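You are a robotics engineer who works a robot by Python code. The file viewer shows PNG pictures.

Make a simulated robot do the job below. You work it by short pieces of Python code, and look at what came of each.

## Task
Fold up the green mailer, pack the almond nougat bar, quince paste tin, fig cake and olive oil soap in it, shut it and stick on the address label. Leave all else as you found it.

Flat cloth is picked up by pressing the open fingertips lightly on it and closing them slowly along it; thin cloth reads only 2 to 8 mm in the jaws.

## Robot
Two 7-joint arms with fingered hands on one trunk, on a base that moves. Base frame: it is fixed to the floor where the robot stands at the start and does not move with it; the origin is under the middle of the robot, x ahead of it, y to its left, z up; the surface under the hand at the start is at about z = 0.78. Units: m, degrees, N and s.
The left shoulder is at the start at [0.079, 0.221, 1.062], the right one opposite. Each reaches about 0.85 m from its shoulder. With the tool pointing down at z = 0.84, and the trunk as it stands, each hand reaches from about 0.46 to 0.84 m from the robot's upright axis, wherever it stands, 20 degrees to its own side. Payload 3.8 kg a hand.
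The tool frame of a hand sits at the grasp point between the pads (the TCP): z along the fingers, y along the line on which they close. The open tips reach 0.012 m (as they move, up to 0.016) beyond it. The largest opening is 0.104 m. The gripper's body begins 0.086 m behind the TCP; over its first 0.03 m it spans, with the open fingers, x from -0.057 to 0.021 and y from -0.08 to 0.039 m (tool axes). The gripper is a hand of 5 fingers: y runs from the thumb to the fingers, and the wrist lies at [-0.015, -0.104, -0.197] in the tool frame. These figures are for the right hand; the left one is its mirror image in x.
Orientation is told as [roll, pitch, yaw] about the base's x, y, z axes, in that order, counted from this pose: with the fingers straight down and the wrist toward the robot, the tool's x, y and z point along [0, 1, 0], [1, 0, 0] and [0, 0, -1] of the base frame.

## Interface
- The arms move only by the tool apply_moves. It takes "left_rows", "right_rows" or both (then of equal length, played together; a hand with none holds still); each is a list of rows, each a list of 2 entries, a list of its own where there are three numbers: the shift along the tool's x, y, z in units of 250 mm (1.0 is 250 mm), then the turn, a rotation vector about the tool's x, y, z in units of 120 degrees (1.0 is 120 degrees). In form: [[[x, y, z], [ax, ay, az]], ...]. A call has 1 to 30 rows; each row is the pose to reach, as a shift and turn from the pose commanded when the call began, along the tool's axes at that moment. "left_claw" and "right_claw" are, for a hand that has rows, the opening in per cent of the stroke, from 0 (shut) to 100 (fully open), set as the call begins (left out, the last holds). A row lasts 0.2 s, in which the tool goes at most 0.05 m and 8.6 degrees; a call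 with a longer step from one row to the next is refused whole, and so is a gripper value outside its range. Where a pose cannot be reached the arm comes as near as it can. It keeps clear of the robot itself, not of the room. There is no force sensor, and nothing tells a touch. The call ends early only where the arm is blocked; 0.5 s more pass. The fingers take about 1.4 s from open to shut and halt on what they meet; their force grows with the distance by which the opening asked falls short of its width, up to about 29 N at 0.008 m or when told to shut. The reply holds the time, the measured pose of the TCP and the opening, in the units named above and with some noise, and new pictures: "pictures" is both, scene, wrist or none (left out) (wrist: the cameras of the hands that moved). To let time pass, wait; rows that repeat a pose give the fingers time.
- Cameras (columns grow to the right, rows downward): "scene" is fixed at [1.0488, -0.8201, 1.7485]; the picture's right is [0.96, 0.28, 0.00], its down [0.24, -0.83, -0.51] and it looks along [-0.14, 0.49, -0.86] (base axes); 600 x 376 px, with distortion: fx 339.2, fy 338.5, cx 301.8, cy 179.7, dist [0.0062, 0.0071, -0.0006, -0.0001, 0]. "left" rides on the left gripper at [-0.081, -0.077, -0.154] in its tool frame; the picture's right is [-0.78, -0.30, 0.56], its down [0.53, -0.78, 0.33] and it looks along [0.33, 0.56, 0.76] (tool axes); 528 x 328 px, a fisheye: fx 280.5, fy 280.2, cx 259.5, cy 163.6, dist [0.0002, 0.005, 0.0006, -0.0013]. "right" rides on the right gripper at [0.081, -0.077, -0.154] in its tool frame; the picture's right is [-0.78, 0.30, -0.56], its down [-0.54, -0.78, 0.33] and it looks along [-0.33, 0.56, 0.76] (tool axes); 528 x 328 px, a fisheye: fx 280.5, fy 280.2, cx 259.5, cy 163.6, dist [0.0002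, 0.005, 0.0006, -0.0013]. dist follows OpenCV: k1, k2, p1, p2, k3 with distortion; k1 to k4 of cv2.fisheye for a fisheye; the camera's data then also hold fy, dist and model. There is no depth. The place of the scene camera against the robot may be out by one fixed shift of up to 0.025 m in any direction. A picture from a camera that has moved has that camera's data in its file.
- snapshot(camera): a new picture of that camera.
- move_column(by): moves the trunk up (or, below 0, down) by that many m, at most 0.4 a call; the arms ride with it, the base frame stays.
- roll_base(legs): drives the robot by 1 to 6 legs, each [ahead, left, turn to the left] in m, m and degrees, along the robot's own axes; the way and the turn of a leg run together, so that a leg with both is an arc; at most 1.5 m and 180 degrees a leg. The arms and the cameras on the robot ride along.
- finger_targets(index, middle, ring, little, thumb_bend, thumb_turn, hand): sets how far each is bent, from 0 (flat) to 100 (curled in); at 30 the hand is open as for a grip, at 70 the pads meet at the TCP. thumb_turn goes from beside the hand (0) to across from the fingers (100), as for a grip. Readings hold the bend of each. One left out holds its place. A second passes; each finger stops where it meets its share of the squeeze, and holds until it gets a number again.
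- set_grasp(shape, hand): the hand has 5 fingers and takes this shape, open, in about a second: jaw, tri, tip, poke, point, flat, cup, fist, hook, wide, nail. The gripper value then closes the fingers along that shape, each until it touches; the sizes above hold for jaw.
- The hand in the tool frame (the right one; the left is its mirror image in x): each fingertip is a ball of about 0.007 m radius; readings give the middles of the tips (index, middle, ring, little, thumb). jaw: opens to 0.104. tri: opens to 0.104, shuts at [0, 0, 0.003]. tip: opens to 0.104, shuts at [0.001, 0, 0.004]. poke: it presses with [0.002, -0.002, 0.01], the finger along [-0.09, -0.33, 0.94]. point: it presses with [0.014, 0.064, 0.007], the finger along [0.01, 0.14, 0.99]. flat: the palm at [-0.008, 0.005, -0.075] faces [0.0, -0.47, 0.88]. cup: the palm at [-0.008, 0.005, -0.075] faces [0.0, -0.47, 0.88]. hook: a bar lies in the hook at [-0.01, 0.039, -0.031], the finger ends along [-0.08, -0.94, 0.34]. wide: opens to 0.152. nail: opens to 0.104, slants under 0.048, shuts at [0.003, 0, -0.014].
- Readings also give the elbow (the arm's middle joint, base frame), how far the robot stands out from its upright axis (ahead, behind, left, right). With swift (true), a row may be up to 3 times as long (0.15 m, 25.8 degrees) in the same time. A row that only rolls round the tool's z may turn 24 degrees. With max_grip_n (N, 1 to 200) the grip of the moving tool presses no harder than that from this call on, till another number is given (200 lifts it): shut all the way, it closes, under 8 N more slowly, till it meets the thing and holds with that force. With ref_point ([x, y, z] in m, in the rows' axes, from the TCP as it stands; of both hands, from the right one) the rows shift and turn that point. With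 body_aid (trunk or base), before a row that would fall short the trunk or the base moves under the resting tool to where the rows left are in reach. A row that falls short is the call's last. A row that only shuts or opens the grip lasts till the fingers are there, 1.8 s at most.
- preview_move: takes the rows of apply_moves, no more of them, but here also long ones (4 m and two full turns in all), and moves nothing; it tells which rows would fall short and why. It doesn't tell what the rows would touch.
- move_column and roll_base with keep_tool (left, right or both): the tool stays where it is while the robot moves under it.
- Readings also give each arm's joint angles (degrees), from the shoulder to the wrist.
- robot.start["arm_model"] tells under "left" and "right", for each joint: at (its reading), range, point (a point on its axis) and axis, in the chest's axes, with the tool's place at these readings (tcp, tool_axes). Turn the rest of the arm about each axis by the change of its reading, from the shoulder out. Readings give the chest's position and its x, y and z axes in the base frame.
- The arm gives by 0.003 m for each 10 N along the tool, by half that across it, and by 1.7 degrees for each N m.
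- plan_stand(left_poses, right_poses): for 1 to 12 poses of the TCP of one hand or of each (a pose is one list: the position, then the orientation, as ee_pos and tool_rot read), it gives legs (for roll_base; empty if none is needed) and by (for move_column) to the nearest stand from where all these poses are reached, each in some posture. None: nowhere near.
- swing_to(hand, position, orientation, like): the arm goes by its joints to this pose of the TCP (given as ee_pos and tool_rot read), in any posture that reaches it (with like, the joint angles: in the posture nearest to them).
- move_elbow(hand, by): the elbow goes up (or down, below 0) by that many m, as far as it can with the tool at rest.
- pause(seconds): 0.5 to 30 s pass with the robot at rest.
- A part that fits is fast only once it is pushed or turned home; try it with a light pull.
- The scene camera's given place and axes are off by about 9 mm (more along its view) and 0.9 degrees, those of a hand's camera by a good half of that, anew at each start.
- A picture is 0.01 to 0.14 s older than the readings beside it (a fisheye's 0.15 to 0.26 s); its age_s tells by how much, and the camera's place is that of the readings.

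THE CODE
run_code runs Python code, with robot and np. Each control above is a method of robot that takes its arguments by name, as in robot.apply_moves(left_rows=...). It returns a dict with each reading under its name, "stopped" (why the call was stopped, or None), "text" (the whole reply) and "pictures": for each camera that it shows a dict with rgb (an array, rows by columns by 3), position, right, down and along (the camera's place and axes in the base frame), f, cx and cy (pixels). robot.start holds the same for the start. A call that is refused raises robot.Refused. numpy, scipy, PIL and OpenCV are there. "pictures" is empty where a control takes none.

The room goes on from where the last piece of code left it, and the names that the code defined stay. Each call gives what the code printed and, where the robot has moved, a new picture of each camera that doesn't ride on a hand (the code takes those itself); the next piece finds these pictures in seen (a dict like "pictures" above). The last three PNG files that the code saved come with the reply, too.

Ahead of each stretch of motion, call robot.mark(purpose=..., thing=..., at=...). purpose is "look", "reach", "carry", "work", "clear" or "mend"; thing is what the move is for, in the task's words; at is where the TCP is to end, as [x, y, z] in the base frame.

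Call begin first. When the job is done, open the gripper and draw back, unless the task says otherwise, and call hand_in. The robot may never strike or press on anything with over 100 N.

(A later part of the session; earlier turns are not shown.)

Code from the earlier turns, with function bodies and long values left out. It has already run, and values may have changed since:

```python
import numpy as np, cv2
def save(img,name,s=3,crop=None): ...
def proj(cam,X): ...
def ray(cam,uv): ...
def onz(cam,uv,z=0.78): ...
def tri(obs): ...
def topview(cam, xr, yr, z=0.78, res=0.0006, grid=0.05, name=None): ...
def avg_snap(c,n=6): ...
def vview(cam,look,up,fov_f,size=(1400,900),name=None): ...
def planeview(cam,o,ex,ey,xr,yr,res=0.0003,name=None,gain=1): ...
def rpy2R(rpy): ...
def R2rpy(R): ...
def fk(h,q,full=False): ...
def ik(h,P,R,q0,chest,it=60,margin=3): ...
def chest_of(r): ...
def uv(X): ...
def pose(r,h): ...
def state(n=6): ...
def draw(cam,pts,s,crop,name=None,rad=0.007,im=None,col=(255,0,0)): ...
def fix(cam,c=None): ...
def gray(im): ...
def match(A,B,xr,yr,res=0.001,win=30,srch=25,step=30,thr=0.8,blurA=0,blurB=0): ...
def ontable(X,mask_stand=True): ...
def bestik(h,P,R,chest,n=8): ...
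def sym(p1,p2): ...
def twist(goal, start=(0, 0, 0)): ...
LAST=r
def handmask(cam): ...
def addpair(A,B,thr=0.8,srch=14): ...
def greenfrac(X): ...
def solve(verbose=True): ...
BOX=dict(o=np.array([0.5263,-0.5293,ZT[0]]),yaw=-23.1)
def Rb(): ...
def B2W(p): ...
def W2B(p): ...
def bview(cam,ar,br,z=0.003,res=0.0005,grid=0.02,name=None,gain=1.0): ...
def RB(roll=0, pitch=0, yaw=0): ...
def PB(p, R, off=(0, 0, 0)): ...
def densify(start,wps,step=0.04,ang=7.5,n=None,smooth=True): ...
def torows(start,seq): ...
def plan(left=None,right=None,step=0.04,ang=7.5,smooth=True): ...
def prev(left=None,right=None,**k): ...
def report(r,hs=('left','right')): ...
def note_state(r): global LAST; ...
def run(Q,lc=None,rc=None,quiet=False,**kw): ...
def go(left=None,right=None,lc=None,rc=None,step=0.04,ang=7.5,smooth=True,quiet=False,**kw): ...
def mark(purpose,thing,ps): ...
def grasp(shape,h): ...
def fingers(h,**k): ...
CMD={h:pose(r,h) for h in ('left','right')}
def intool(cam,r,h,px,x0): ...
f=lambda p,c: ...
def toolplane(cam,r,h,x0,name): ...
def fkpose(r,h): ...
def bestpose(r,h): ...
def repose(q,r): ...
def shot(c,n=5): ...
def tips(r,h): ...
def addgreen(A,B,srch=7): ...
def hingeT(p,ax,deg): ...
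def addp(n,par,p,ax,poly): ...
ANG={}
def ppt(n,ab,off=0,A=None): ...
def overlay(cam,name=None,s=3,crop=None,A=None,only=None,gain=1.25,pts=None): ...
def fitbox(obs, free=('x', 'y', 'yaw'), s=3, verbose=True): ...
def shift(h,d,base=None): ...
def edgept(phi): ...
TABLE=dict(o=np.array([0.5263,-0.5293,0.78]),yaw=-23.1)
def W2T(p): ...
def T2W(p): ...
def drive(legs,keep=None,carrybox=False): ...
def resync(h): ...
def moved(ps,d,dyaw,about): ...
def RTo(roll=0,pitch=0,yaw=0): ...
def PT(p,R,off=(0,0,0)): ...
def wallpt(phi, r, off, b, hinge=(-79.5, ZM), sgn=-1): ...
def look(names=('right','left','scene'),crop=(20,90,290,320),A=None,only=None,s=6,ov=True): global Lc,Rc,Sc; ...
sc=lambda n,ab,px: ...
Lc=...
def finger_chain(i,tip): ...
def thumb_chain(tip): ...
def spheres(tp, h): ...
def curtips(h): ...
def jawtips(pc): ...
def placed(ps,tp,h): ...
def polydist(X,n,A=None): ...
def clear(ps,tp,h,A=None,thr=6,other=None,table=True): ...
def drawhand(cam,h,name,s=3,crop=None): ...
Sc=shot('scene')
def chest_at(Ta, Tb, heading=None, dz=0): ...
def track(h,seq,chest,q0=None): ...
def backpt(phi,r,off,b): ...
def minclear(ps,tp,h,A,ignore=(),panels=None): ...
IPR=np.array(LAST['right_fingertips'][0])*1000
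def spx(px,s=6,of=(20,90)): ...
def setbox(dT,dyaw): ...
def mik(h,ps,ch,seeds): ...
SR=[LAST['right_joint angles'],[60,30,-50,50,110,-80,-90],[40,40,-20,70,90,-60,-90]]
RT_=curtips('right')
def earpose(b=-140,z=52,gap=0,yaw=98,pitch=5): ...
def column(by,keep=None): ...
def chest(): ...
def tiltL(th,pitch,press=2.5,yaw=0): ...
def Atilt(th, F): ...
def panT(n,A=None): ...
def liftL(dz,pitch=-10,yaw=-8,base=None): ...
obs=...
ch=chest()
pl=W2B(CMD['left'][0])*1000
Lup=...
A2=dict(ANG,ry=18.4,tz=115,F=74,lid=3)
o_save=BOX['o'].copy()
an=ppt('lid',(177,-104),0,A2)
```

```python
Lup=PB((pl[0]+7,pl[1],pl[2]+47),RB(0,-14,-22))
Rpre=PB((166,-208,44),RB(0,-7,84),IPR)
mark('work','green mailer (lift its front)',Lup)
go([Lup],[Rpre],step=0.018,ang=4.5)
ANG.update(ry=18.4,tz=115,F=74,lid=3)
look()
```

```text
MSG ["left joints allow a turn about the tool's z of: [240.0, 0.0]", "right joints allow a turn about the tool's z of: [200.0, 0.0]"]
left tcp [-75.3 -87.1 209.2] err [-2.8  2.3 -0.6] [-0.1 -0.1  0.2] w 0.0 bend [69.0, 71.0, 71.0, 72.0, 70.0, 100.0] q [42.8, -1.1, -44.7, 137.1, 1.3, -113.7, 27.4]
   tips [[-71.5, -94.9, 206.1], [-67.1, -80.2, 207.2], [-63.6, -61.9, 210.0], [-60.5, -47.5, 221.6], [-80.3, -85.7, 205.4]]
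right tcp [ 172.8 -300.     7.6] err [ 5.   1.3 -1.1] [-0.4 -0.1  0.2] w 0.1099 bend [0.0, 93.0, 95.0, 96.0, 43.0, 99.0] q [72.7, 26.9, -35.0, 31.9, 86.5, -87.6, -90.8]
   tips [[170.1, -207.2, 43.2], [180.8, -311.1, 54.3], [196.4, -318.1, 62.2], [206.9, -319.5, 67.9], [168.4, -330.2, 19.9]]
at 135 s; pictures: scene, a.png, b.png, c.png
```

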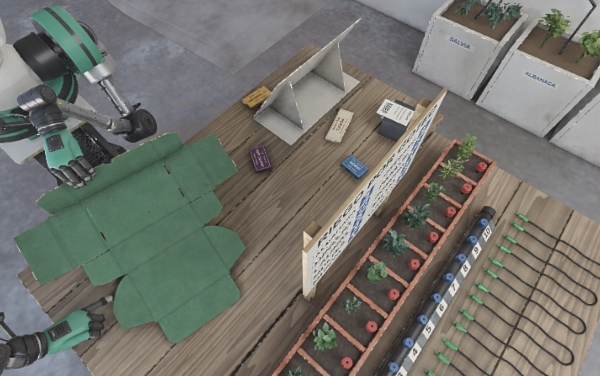

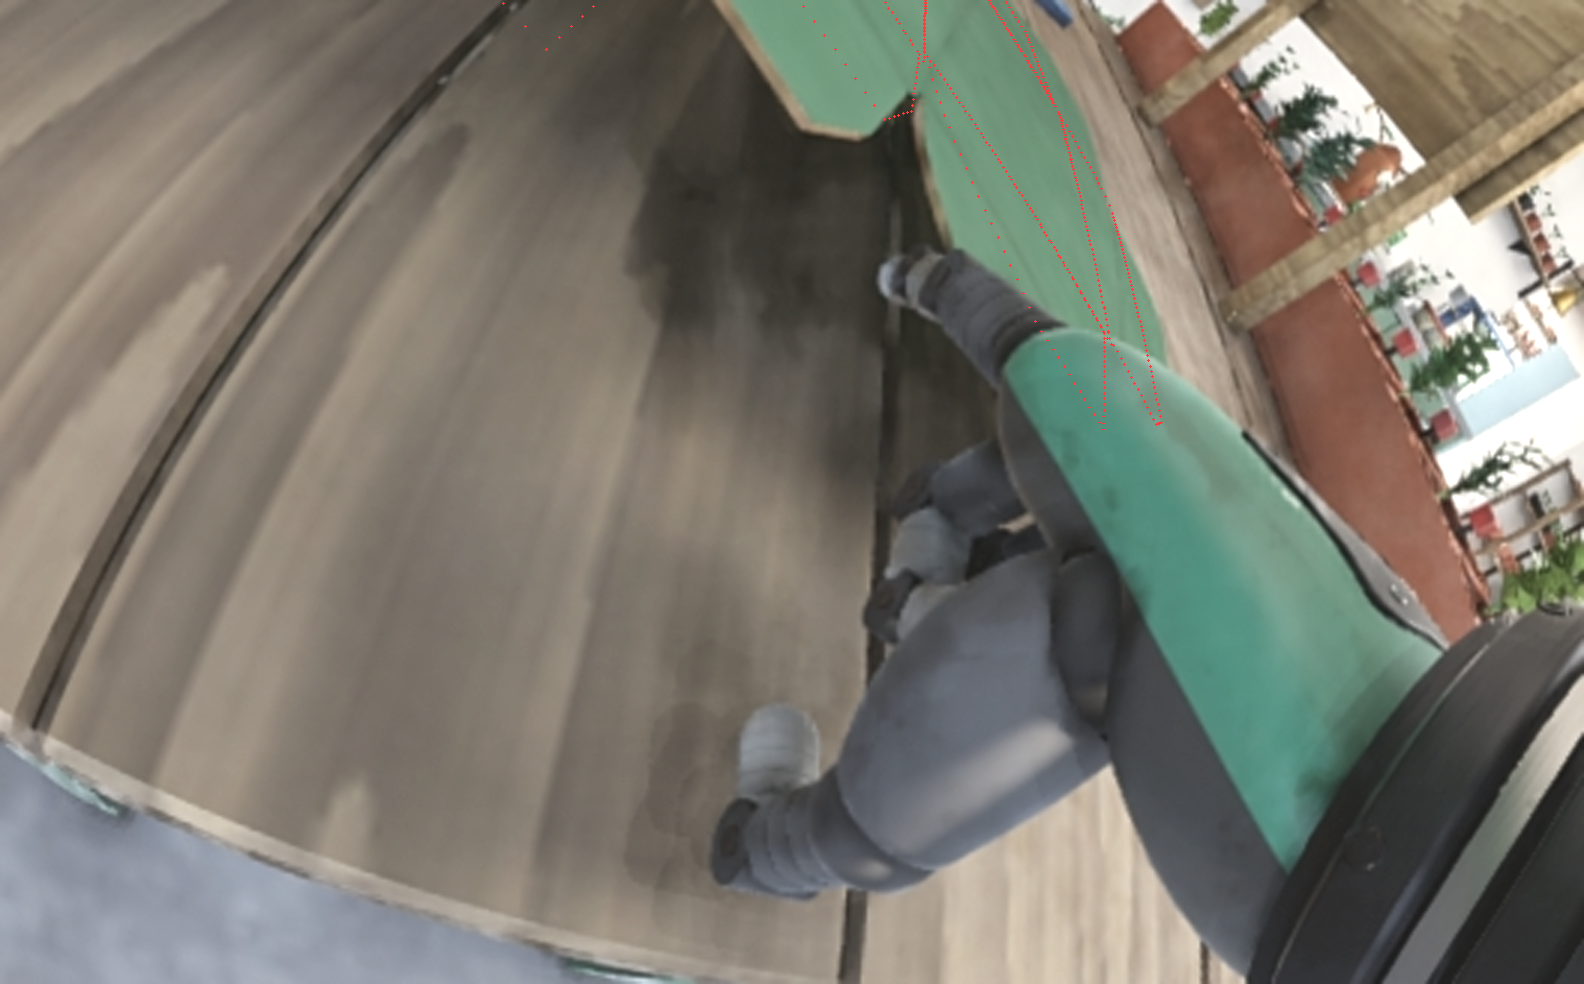

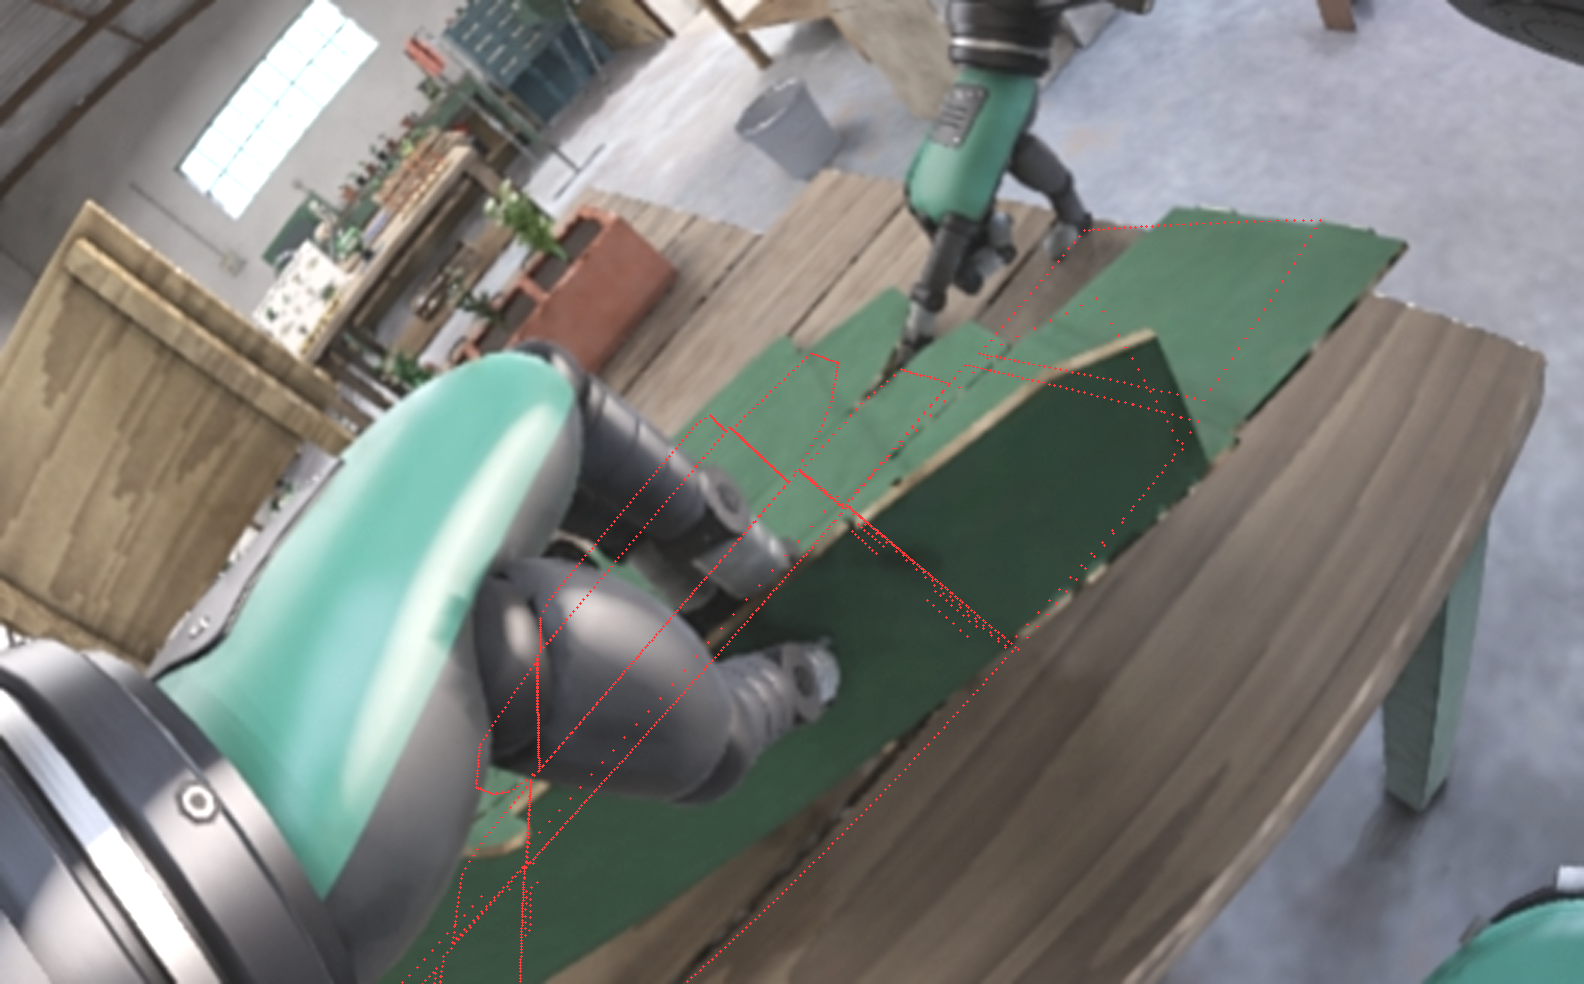

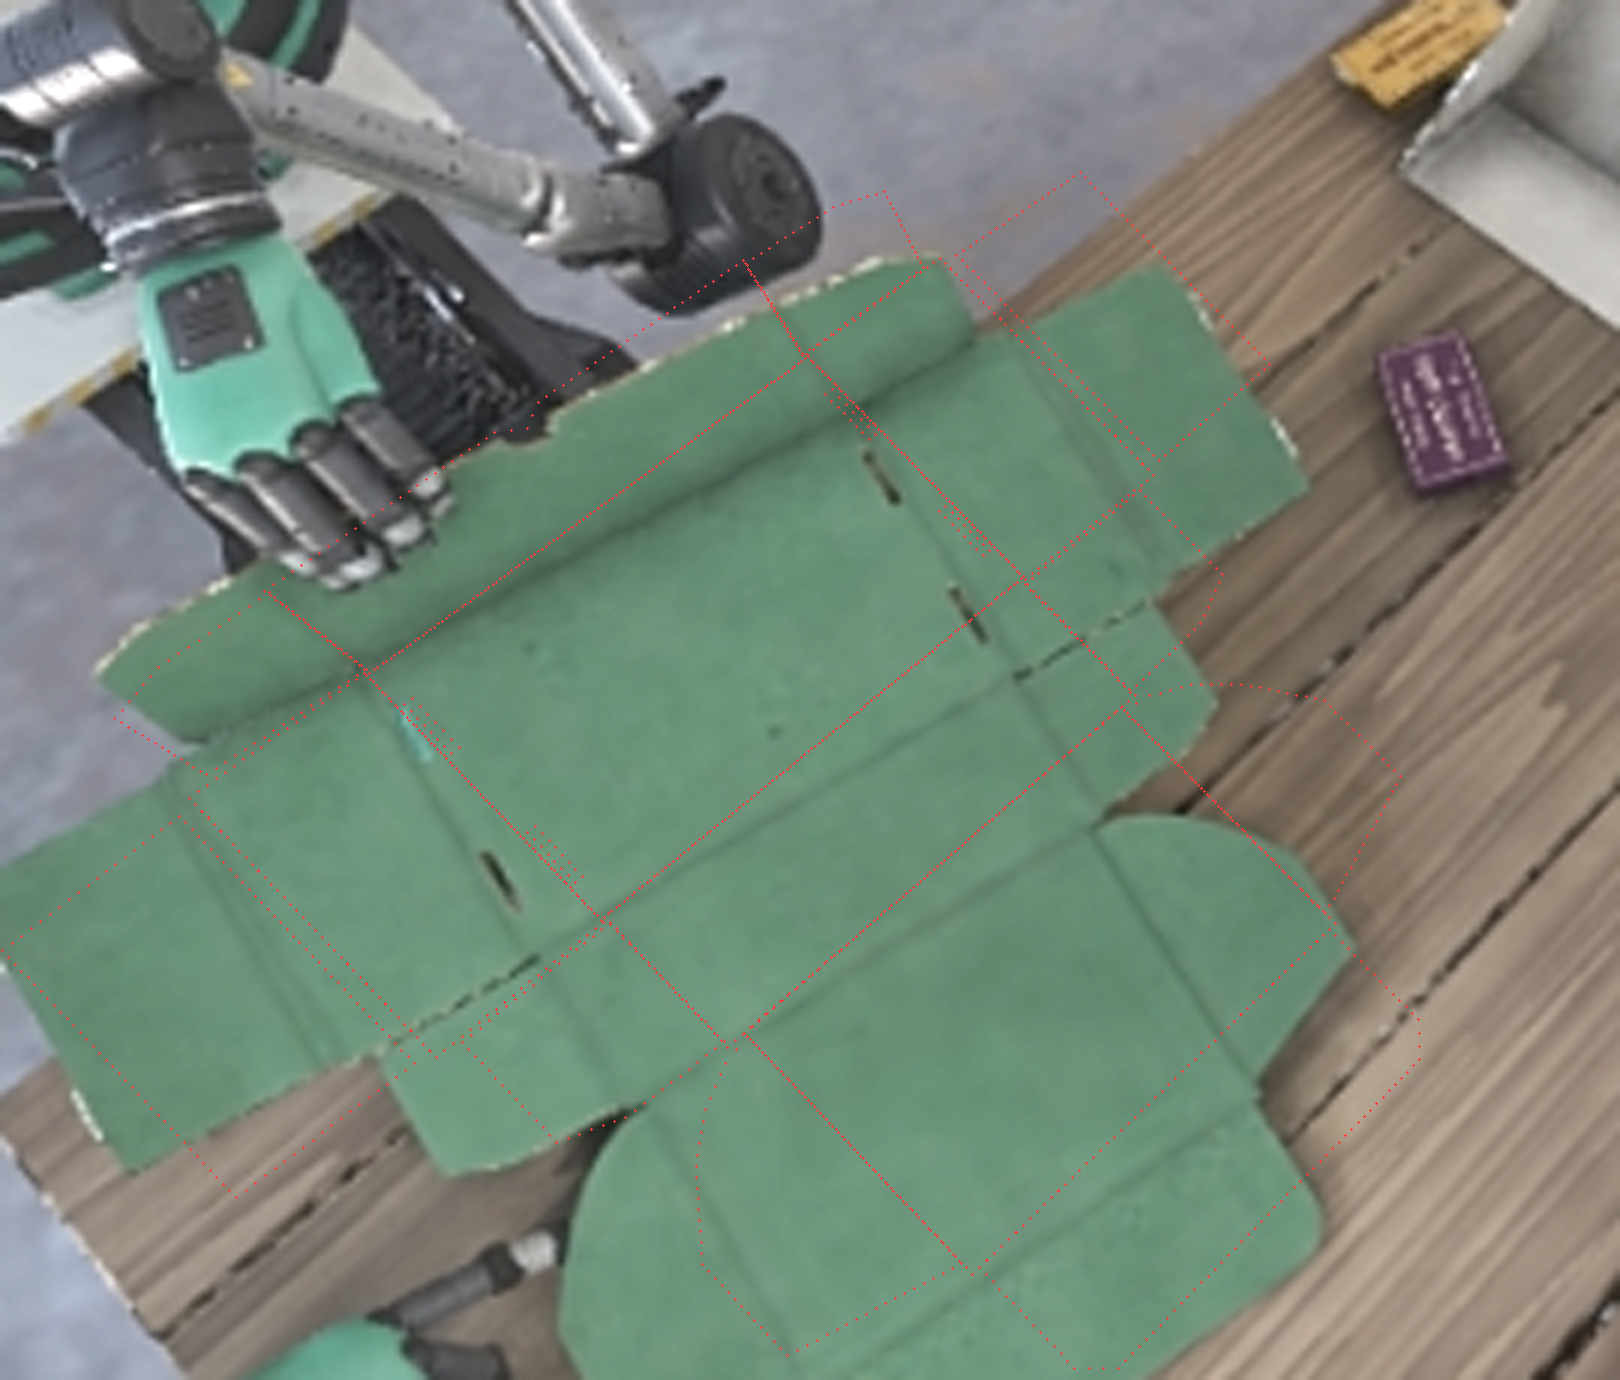

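```python
obs=[sc('iR',(74,-295),(129,1176)),sc('iL',(-74,295),(1161,258)),sc('iL',(74,295),(1311,486)),sc('dL',(286,187),(1358,953)),sc('eBR',(145,-196),(447,1177)),sc('eBL',(145,196),(1218,704)),sc('eFL',(-146,196),(943,256)),sc('eFR',(-146,-196),(96,679)),sc('lid',(163,-112),(648,1101)),sc('lid',(163,112),(1092,821)),sc('lid',(317,112),(1256,1090)),
(Rc,'eBR',(145,-196),(802,127)),(Rc,'eBR',(157,-170),(860,138)),(Rc,'lid',(163,-112),(921,92)),
(Lc,'iR',(-74,-295),(1409,242)),(Lc,'iR',(74,-295),(1173,207)),(Lc,'dR',(286,-187),(893,286)),(Lc,'eBR',(145,-196),(969,320)),(Lc,'eFR',(-146,-196),(1152,333)),(Lc,'eFR',(-160.5,-120.5),(855,522))]
fitbox(obs,free=('x','y','yaw','rx','ry','tz','F','B','lid','eFR'))
print(W2T(BOX['o']),BOX['yaw']-TABLE['yaw']);resync('right');resync('left');report(LAST)
for n,ab in (('lid',(176,-104)),('lid',(176,104)),('tuck',(394,-95)),('tuck',(394,95)),('dL',(286,187)),('iR',(74,-295)),('iL',(74,295)),('base',(-79.5,-90))):print(n,ab,ppt(n,ab).round(0))
overlay(Rc,'a.png');overlay(Sc,'c.png',5,(0,90,290,360))
ch=chest()
for yw in (84,90,96):
  for pt in (-8,-16):
    seq=[PB(ppt('lid',(177,b),-d),RB(0,pt,yw),IPR) for b,d in ((-175,30),(-140,28),(-104,26))]
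    print(yw,pt,[clear(s,RT_,'right',thr=3) for s in seq],[mik('right',s,ch,SR)[0::2] for s in seq[::2]])
```

```text
{'x': 463.2, 'y': -529.5, 'yaw': -36.3, 'rx': -0.9, 'ry': 19.0, 'tz': 114.7, 'F': 68.9, 'B': 3.0, 'lid': -0.8, 'eFR': -3.0} res px [-0.2, 0.2, 0.3, 0.5, 0.6, 0.5, 0.5, -1.4, -0.7, -0.2, 0.8, -0.7, 0.4, 0.1, -0.5, -0.2, 0.1, -0.8, 0.0, 0.2, 1.2, -0.2, 0.4, 2.2, 0.9, 0.2, -1.7, -0.7, 1.1, 0.6, 0.7, -0.3, -0.3, 0.4, 0.5, -0.2, 0.6, -1.3, -1.0, 0.6]
[-57.9851037  -24.94029151   0.        ] -13.231996538884182
left tcp [-78.1 -87.5 209.2] err [-0.2  0.4 -0.5] [-0.  -0.1 -0. ] w 0.0 bend [69.0, 71.0, 71.0, 72.0, 70.0, 100.0] q [42.8, -1.1, -44.7, 137.1, 1.3, -113.7, 27.4]
   tips [[-72.9, -94.5, 206.1], [-71.5, -79.2, 207.2], [-71.7, -60.5, 210.0], [-71.5, -45.8, 221.6], [-83.4, -87.2, 205.4]]
right tcp [ 207.3 -247.     7.6] err [-0.3  0.7 -0.3] [0. 0. 0.] w 0.1099 bend [0.0, 93.0, 95.0, 96.0, 43.0, 99.0] q [72.7, 26.9, -35.0, 31.9, 86.5, -87.6, -90.8]
   tips [[186.1, -156.6, 43.2], [217.3, -256.3, 54.3], [233.9, -260.1, 62.2], [244.5, -259.4, 67.9], [208.9, -277.4, 19.9]]
lid (176, -104) [ 169. -104.   65.]
lid (176, 104) [168. 104.  62.]
tuck (394, -95) [378. -95.   2.]
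tuck (394, 95) [377.  95.  -1.]
dL (286, 187) [273. 187.  29.]
iR (74, -295) [  73. -295.   98.]
iL (74, 295) [ 69. 295.  87.]
base (-79.5, -90) [-74. -90. 144.]
84 -8 [{}, {}, {'i1-eBR': -7, 'palm-eBR': 3, 'i2-eBR': 2}] [(0, [60, 50, -49, 67, 106, -69, -72]), (0, [63, 43, -52, 68, 101, -65, -64])]
84 -16 [{'t2-table': -16, 't3-table': -15}, {'t2-table': -14, 't3-table': -14}, {'i1-eBR': -1, 'palm-eBR': 1, 'cam-iR': -1, 't2-table': -13, 't3-table': -12}] [(0, [56, 48, -46, 63, 114, -67, -80]), (0, [58, 42, -48, 65, 109, -62, -73])]
90 -8 [{}, {}, {'i1-eBR': 0, 'l2-dR': 0, 'r1-dR': 0, 'i2-dR': 0, 'i1-dR': 0, 'l1-dR': -3}] [(0, [64, 44, -49, 57, 106, -75, -79]), (0, [66, 38, -52, 59, 102, -71, -73])]
90 -16 [{'t2-table': -16, 't3-table': -15}, {'t2-table': -14, 't3-table': -14}, {'r1-dR': 2, 'l1-dR': 0, 't2-table': -13, 't3-table': -12}] [(0, [62, 42, -47, 52, 113, -75, -87]), (0, [63, 37, -48, 55, 109, -70, -81])]
96 -8 [{}, {}, {'l2-dR': -5, 'r1-dR': -8, 'i2-dR': -3, 'i1-dR': -4, 'm1-dR': -1, 'l1-dR': -9}] [(0, [69, 38, -50, 46, 105, -82, -88]), (0, [71, 33, -52, 47, 103, -78, -82])]
96 -16 [{'t2-table': -16, 't3-table': -15}, {'t2-table': -14, 't3-table': -14}, {'r1-dR': -7, 'i2-dR': 2, 'i1-dR': 2, 'm1-dR': 3, 'l1-dR': -7, 't2-table': -13, 't3-table': -12}] [(0, [69, 35, -48, 37, 111, -84, -96]), (0, [69, 30, -49, 41, 109, -78, -90])]
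at 135 s; pictures: a.png, c.png
```

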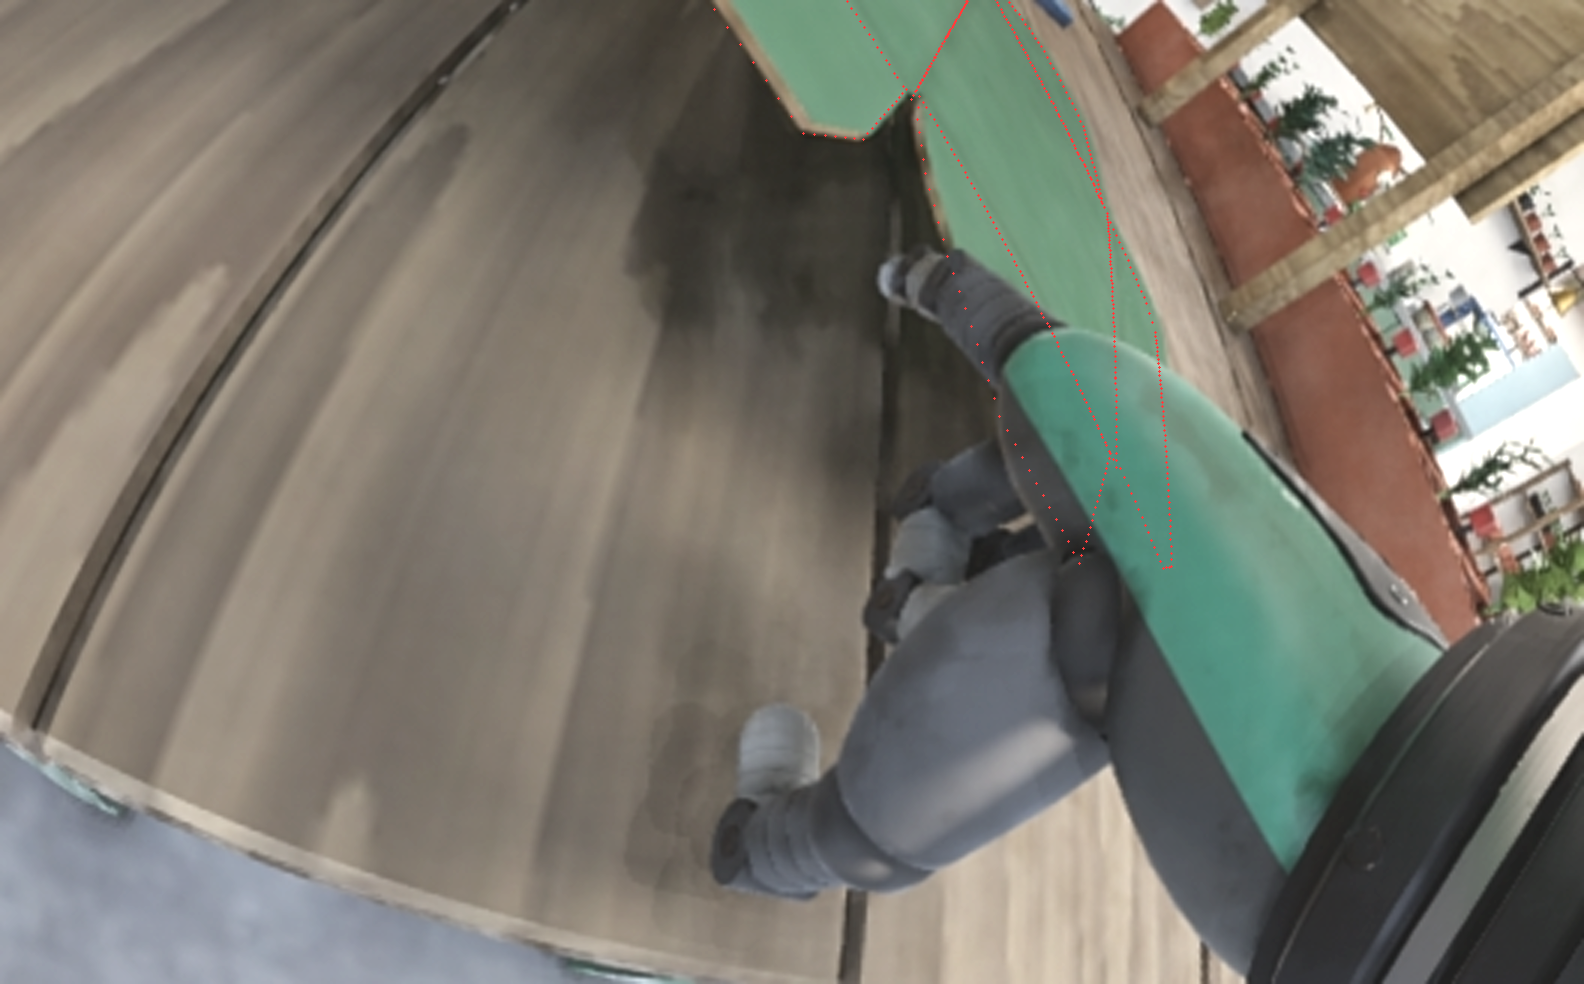

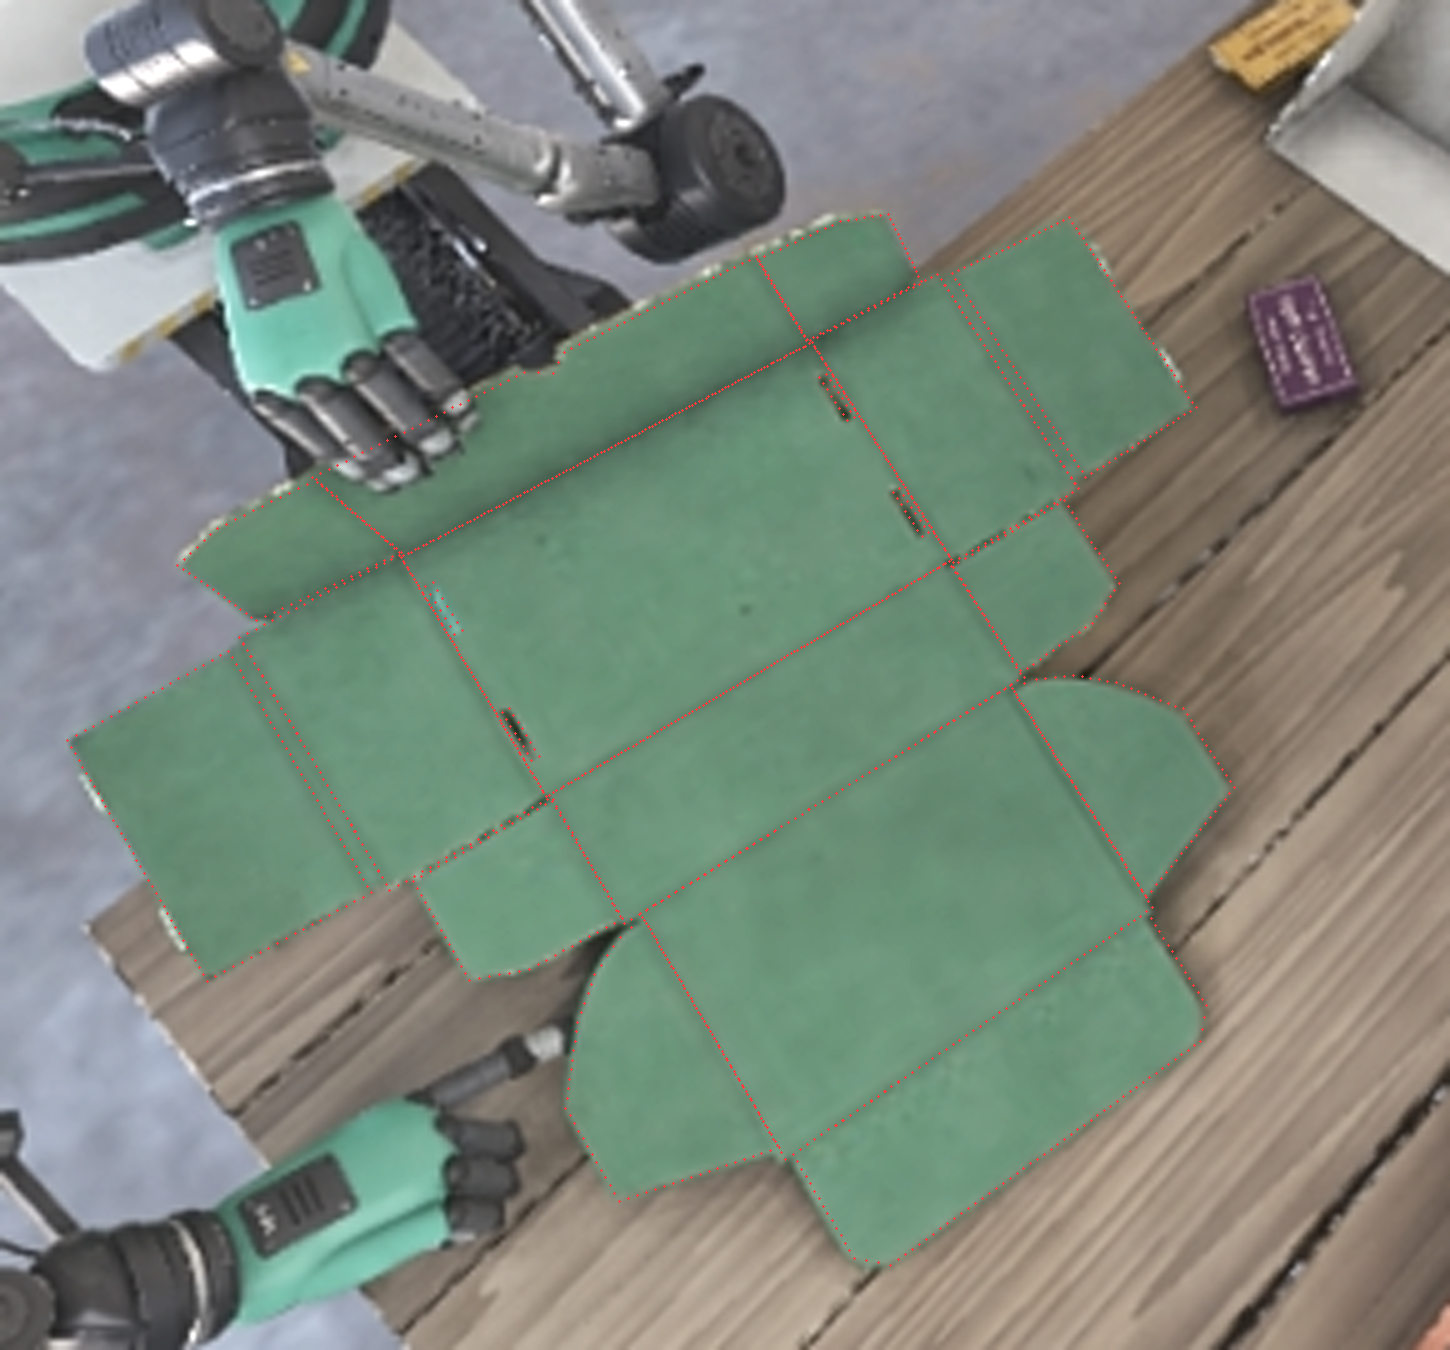

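```python
rw=[PB(ppt('lid',(178,-135),-27),RB(0,-8,91),IPR),PB(ppt('lid',(177,-99),-25),RB(0,-9,89),IPR)]
print([clear(s,RT_,'right',thr=2) for s in plan(None,rw,step=0.012)['right']])
def lowL(h,F,pitch,yaw=-11,press=0,af=167,zf=63):
    s=np.arcsin((h-zf)/254);a=af-254*np.cos(s);ab=np.radians(F)+s;r=64.5-press
    return PB((a-r*np.cos(ab),-87.5,h+r*np.sin(ab)+1),RB(0,pitch,yaw))
LW=[lowL(144,69,-14),lowL(105,71,-15,-12),lowL(63,73,-16,-12),lowL(30,75,-17,-12),lowL(2,76,-18,-12,press=1.5)]
print([(W2B(p[0])*1000).round(0).tolist() for p in LW])
r=prev(LW,step=0.025)
```

```text
[{}, {}, {}, {}, {}, {'i1-eBR': 0}, {'i1-eBR': -2, 'l2-dR': -1, 'r1-dR': -3, 'i2-dR': -1, 'i1-dR': -2, 'l1-dR': -6}]
[[-76.0, -87.0, 209.0], [-94.0, -87.0, 170.0], [-106.0, -88.0, 126.0], [-109.0, -87.0, 91.0], [-109.0, -87.0, 59.0]]
7 rows: every row is in reach
left fingertips at the last pose, as now bent (base frame): [[0.323, -0.546, 0.835], [0.334, -0.534, 0.836], [0.345, -0.519, 0.839], [0.354, -0.507, 0.85], [0.319, -0.533, 0.834]]
at 135 s; pictures: scene
```

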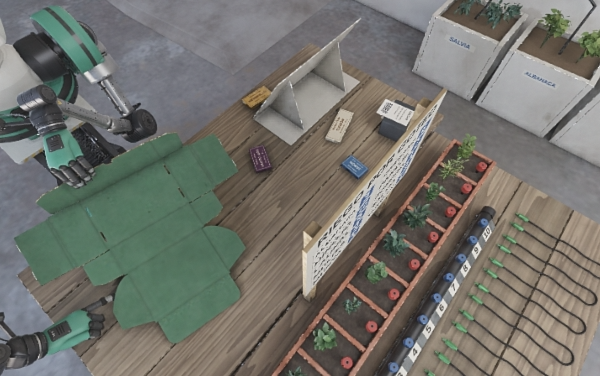

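```python
def Aslope(s,F=72,af=167,zf=63,**k):
    # blank through the finger contact, slope s (deg, + = front high); returns ANG and needed x shift
    c,sn=np.cos(np.radians(s)),np.sin(np.radians(s))
    return dict(ANG,rx=0,ry=s,tz=zf+175*sn-1.8,F=F,B=0,lid=0,**k),af-175*c
o_save=BOX['o'].copy()
for b,yw,pt in ((-104,87,-9),(-112,88,-9),(-104,85,-9),(-99,86,-9)):
    ps=PB((161,b,37),RB(0,pt,yw),IPR);out=[]
    for s in (18,9,0,-14):
        A,dx=Aslope(s);BOX['o']=o_save+Rb()@np.array([dx/1000,0,0]);out.append(clear(ps,RT_,'right',A,thr=2));BOX['o']=o_save.copy()
    print(b,yw,pt,out)
for da in (165,169):
    ps=PB((da,-106,39),RB(0,-10,87),IPR);out=[]
    for s in (18,9,0,-14):
        A,dx=Aslope(s);BOX['o']=o_save+Rb()@np.array([dx/1000,0,0]);out.append(clear(ps,RT_,'right',A,thr=2));BOX['o']=o_save.copy()
    print(da,out)
```

```text
-104 87 -9 [{'i1-eBR': -5, 'l1-dR': 1, 't2-table': 1, 't3-table': 1}, {'i1-eBR': -4, 'i2-eBR': 2, 't2-table': 1, 't3-table': 1}, {'i1-eBR': -3, 'i2-eBR': 0, 't2-table': 1, 't3-table': 1}, {'i1-eBR': -3, 'i2-eBR': -2, 'i1-dR': 2, 'palm-dR': 1, 'i2-dR': 2, 't2-table': 1, 't3-table': 1}]
-112 88 -9 [{'i1-eBR': -2, 't2-table': 1, 't3-table': 1}, {'i1-eBR': -2, 't2-table': 1, 't3-table': 1}, {'i1-eBR': -1, 'i2-eBR': 1, 't2-table': 1, 't3-table': 1}, {'i1-eBR': -1, 'i2-eBR': -1, 't2-table': 1, 't3-table': 1}]
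-104 85 -9 [{'i1-eBR': -7, 't2-table': 1, 't3-table': 1}, {'i1-eBR': -6, 'i2-eBR': 1, 't2-table': 1, 't3-table': 1}, {'i1-eBR': -5, 'i2-eBR': -1, 't2-table': 1, 't3-table': 1}, {'i1-eBR': -5, 'i2-eBR': -3, 't2-table': 1, 't3-table': 1}]
-99 86 -9 [{'i1-eBR': -6, 'i1-dR': 1, 'r1-dR': 1, 'l1-dR': -1, 'i2-dR': 2, 't2-table': 1, 't3-table': 1}, {'i1-eBR': -5, 'i2-eBR': 1, 'i1-dR': 1, 'r1-dR': 2, 'l1-dR': 0, 'i2-dR': 1, 't2-table': 1, 't3-table': 1}, {'i1-eBR': -4, 'i2-eBR': 0, 'i1-dR': 1, 'l1-dR': 0, 'i2-dR': 1, 't2-table': 1, 't3-table': 1}, {'i1-eBR': -4, 'i2-eBR': -3, 'r1-dR': 1, 'i2-dR': 0, 'i1-dR': 0, 'palm-dR': -1, 'l1-dR': -1, 't2-table': 1, 't3-table': 1}]
165 [{'i1-eBR': 0, 'i1-dR': -1, 'l1-dR': 1, 'i2-dR': 0, 't2-table': 1, 't3-table': 1}, {'i1-eBR': 0, 'i1-dR': -1, 'i2-dR': 0, 't2-table': 1, 't3-table': 1}, {'i1-eBR': 1, 'i1-dR': -1, 'i2-dR': 0, 't2-table': 1, 't3-table': 1}, {'i1-eBR': 1, 'i1-dR': -1, 'palm-dR': 2, 'i2-dR': 0, 't2-table': 1, 't3-table': 1}]
169 [{'l2-dR': 2, 'r1-dR': 2, 'i2-dR': -3, 'i1-dR': -4, 'l1-dR': 0, 't2-table': 1, 't3-table': 1}, {'i1-dR': -3, 'l1-dR': 1, 'i2-dR': -3, 't2-table': 1, 't3-table': 1}, {'i1-dR': -3, 'i2-dR': -3, 't2-table': 1, 't3-table': 1}, {'i1-dR': -3, 'palm-dR': 1, 'r1-dR': 2, 'i2-dR': -2, 't2-table': 1, 't3-table': 1}]
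at 135 s; pictures: none, as the robot has not moved
```

```python
rw=[PB((168,-135,39),RB(0,-9,90),IPR),PB((164.5,-106,39),RB(0,-10,87),IPR)]
mark('reach','green mailer (lid corner)',rw[-1])
go(None,rw,step=0.018)
mark('carry','green mailer (front down)',LW[-1])
go(LW[1:],step=0.022)
A,dx=Aslope(-14,76);ANG.update(A);BOX['o']=BOX['o']+Rb()@np.array([dx/1000,0,0])
look()
```

```text
MSG ["right joints allow a turn about the tool's z of: [210.0, -40.0]"]
right tcp [ 169.2 -197.3   -0.6] err [-2.1 -0.2  0.5] [ 0.   0.2 -0. ] w 0.1097 bend [0.0, 93.0, 95.0, 96.0, 44.0, 99.0] q [55.4, 33.1, -30.6, 62.6, 87.6, -76.6, -69.6]
   tips [[162.5, -106.5, 41.0], [178.2, -210.3, 45.8], [194.1, -217.0, 53.4], [204.6, -218.3, 58.9], [166.7, -227.8, 10.3]]
MSG ["left joints allow a turn about the tool's z of: [270.0, -70.0]"]
left tcp [-109.5  -88.4   61.9] err [-0.5 -0.9  3.2] [ 0.1 -0.2 -0. ] w 0.0 bend [69.0, 71.0, 72.0, 72.0, 70.0, 100.0] q [24.3, 25.4, -59.9, 140.3, -11.2, -81.7, 41.9]
   tips [[-104.5, -95.3, 58.3], [-103.4, -79.2, 60.4], [-106.3, -61.8, 61.1], [-102.8, -46.5, 73.4], [-114.7, -88.5, 56.2]]
at 139 s; pictures: scene, a.png, b.png, c.png
```

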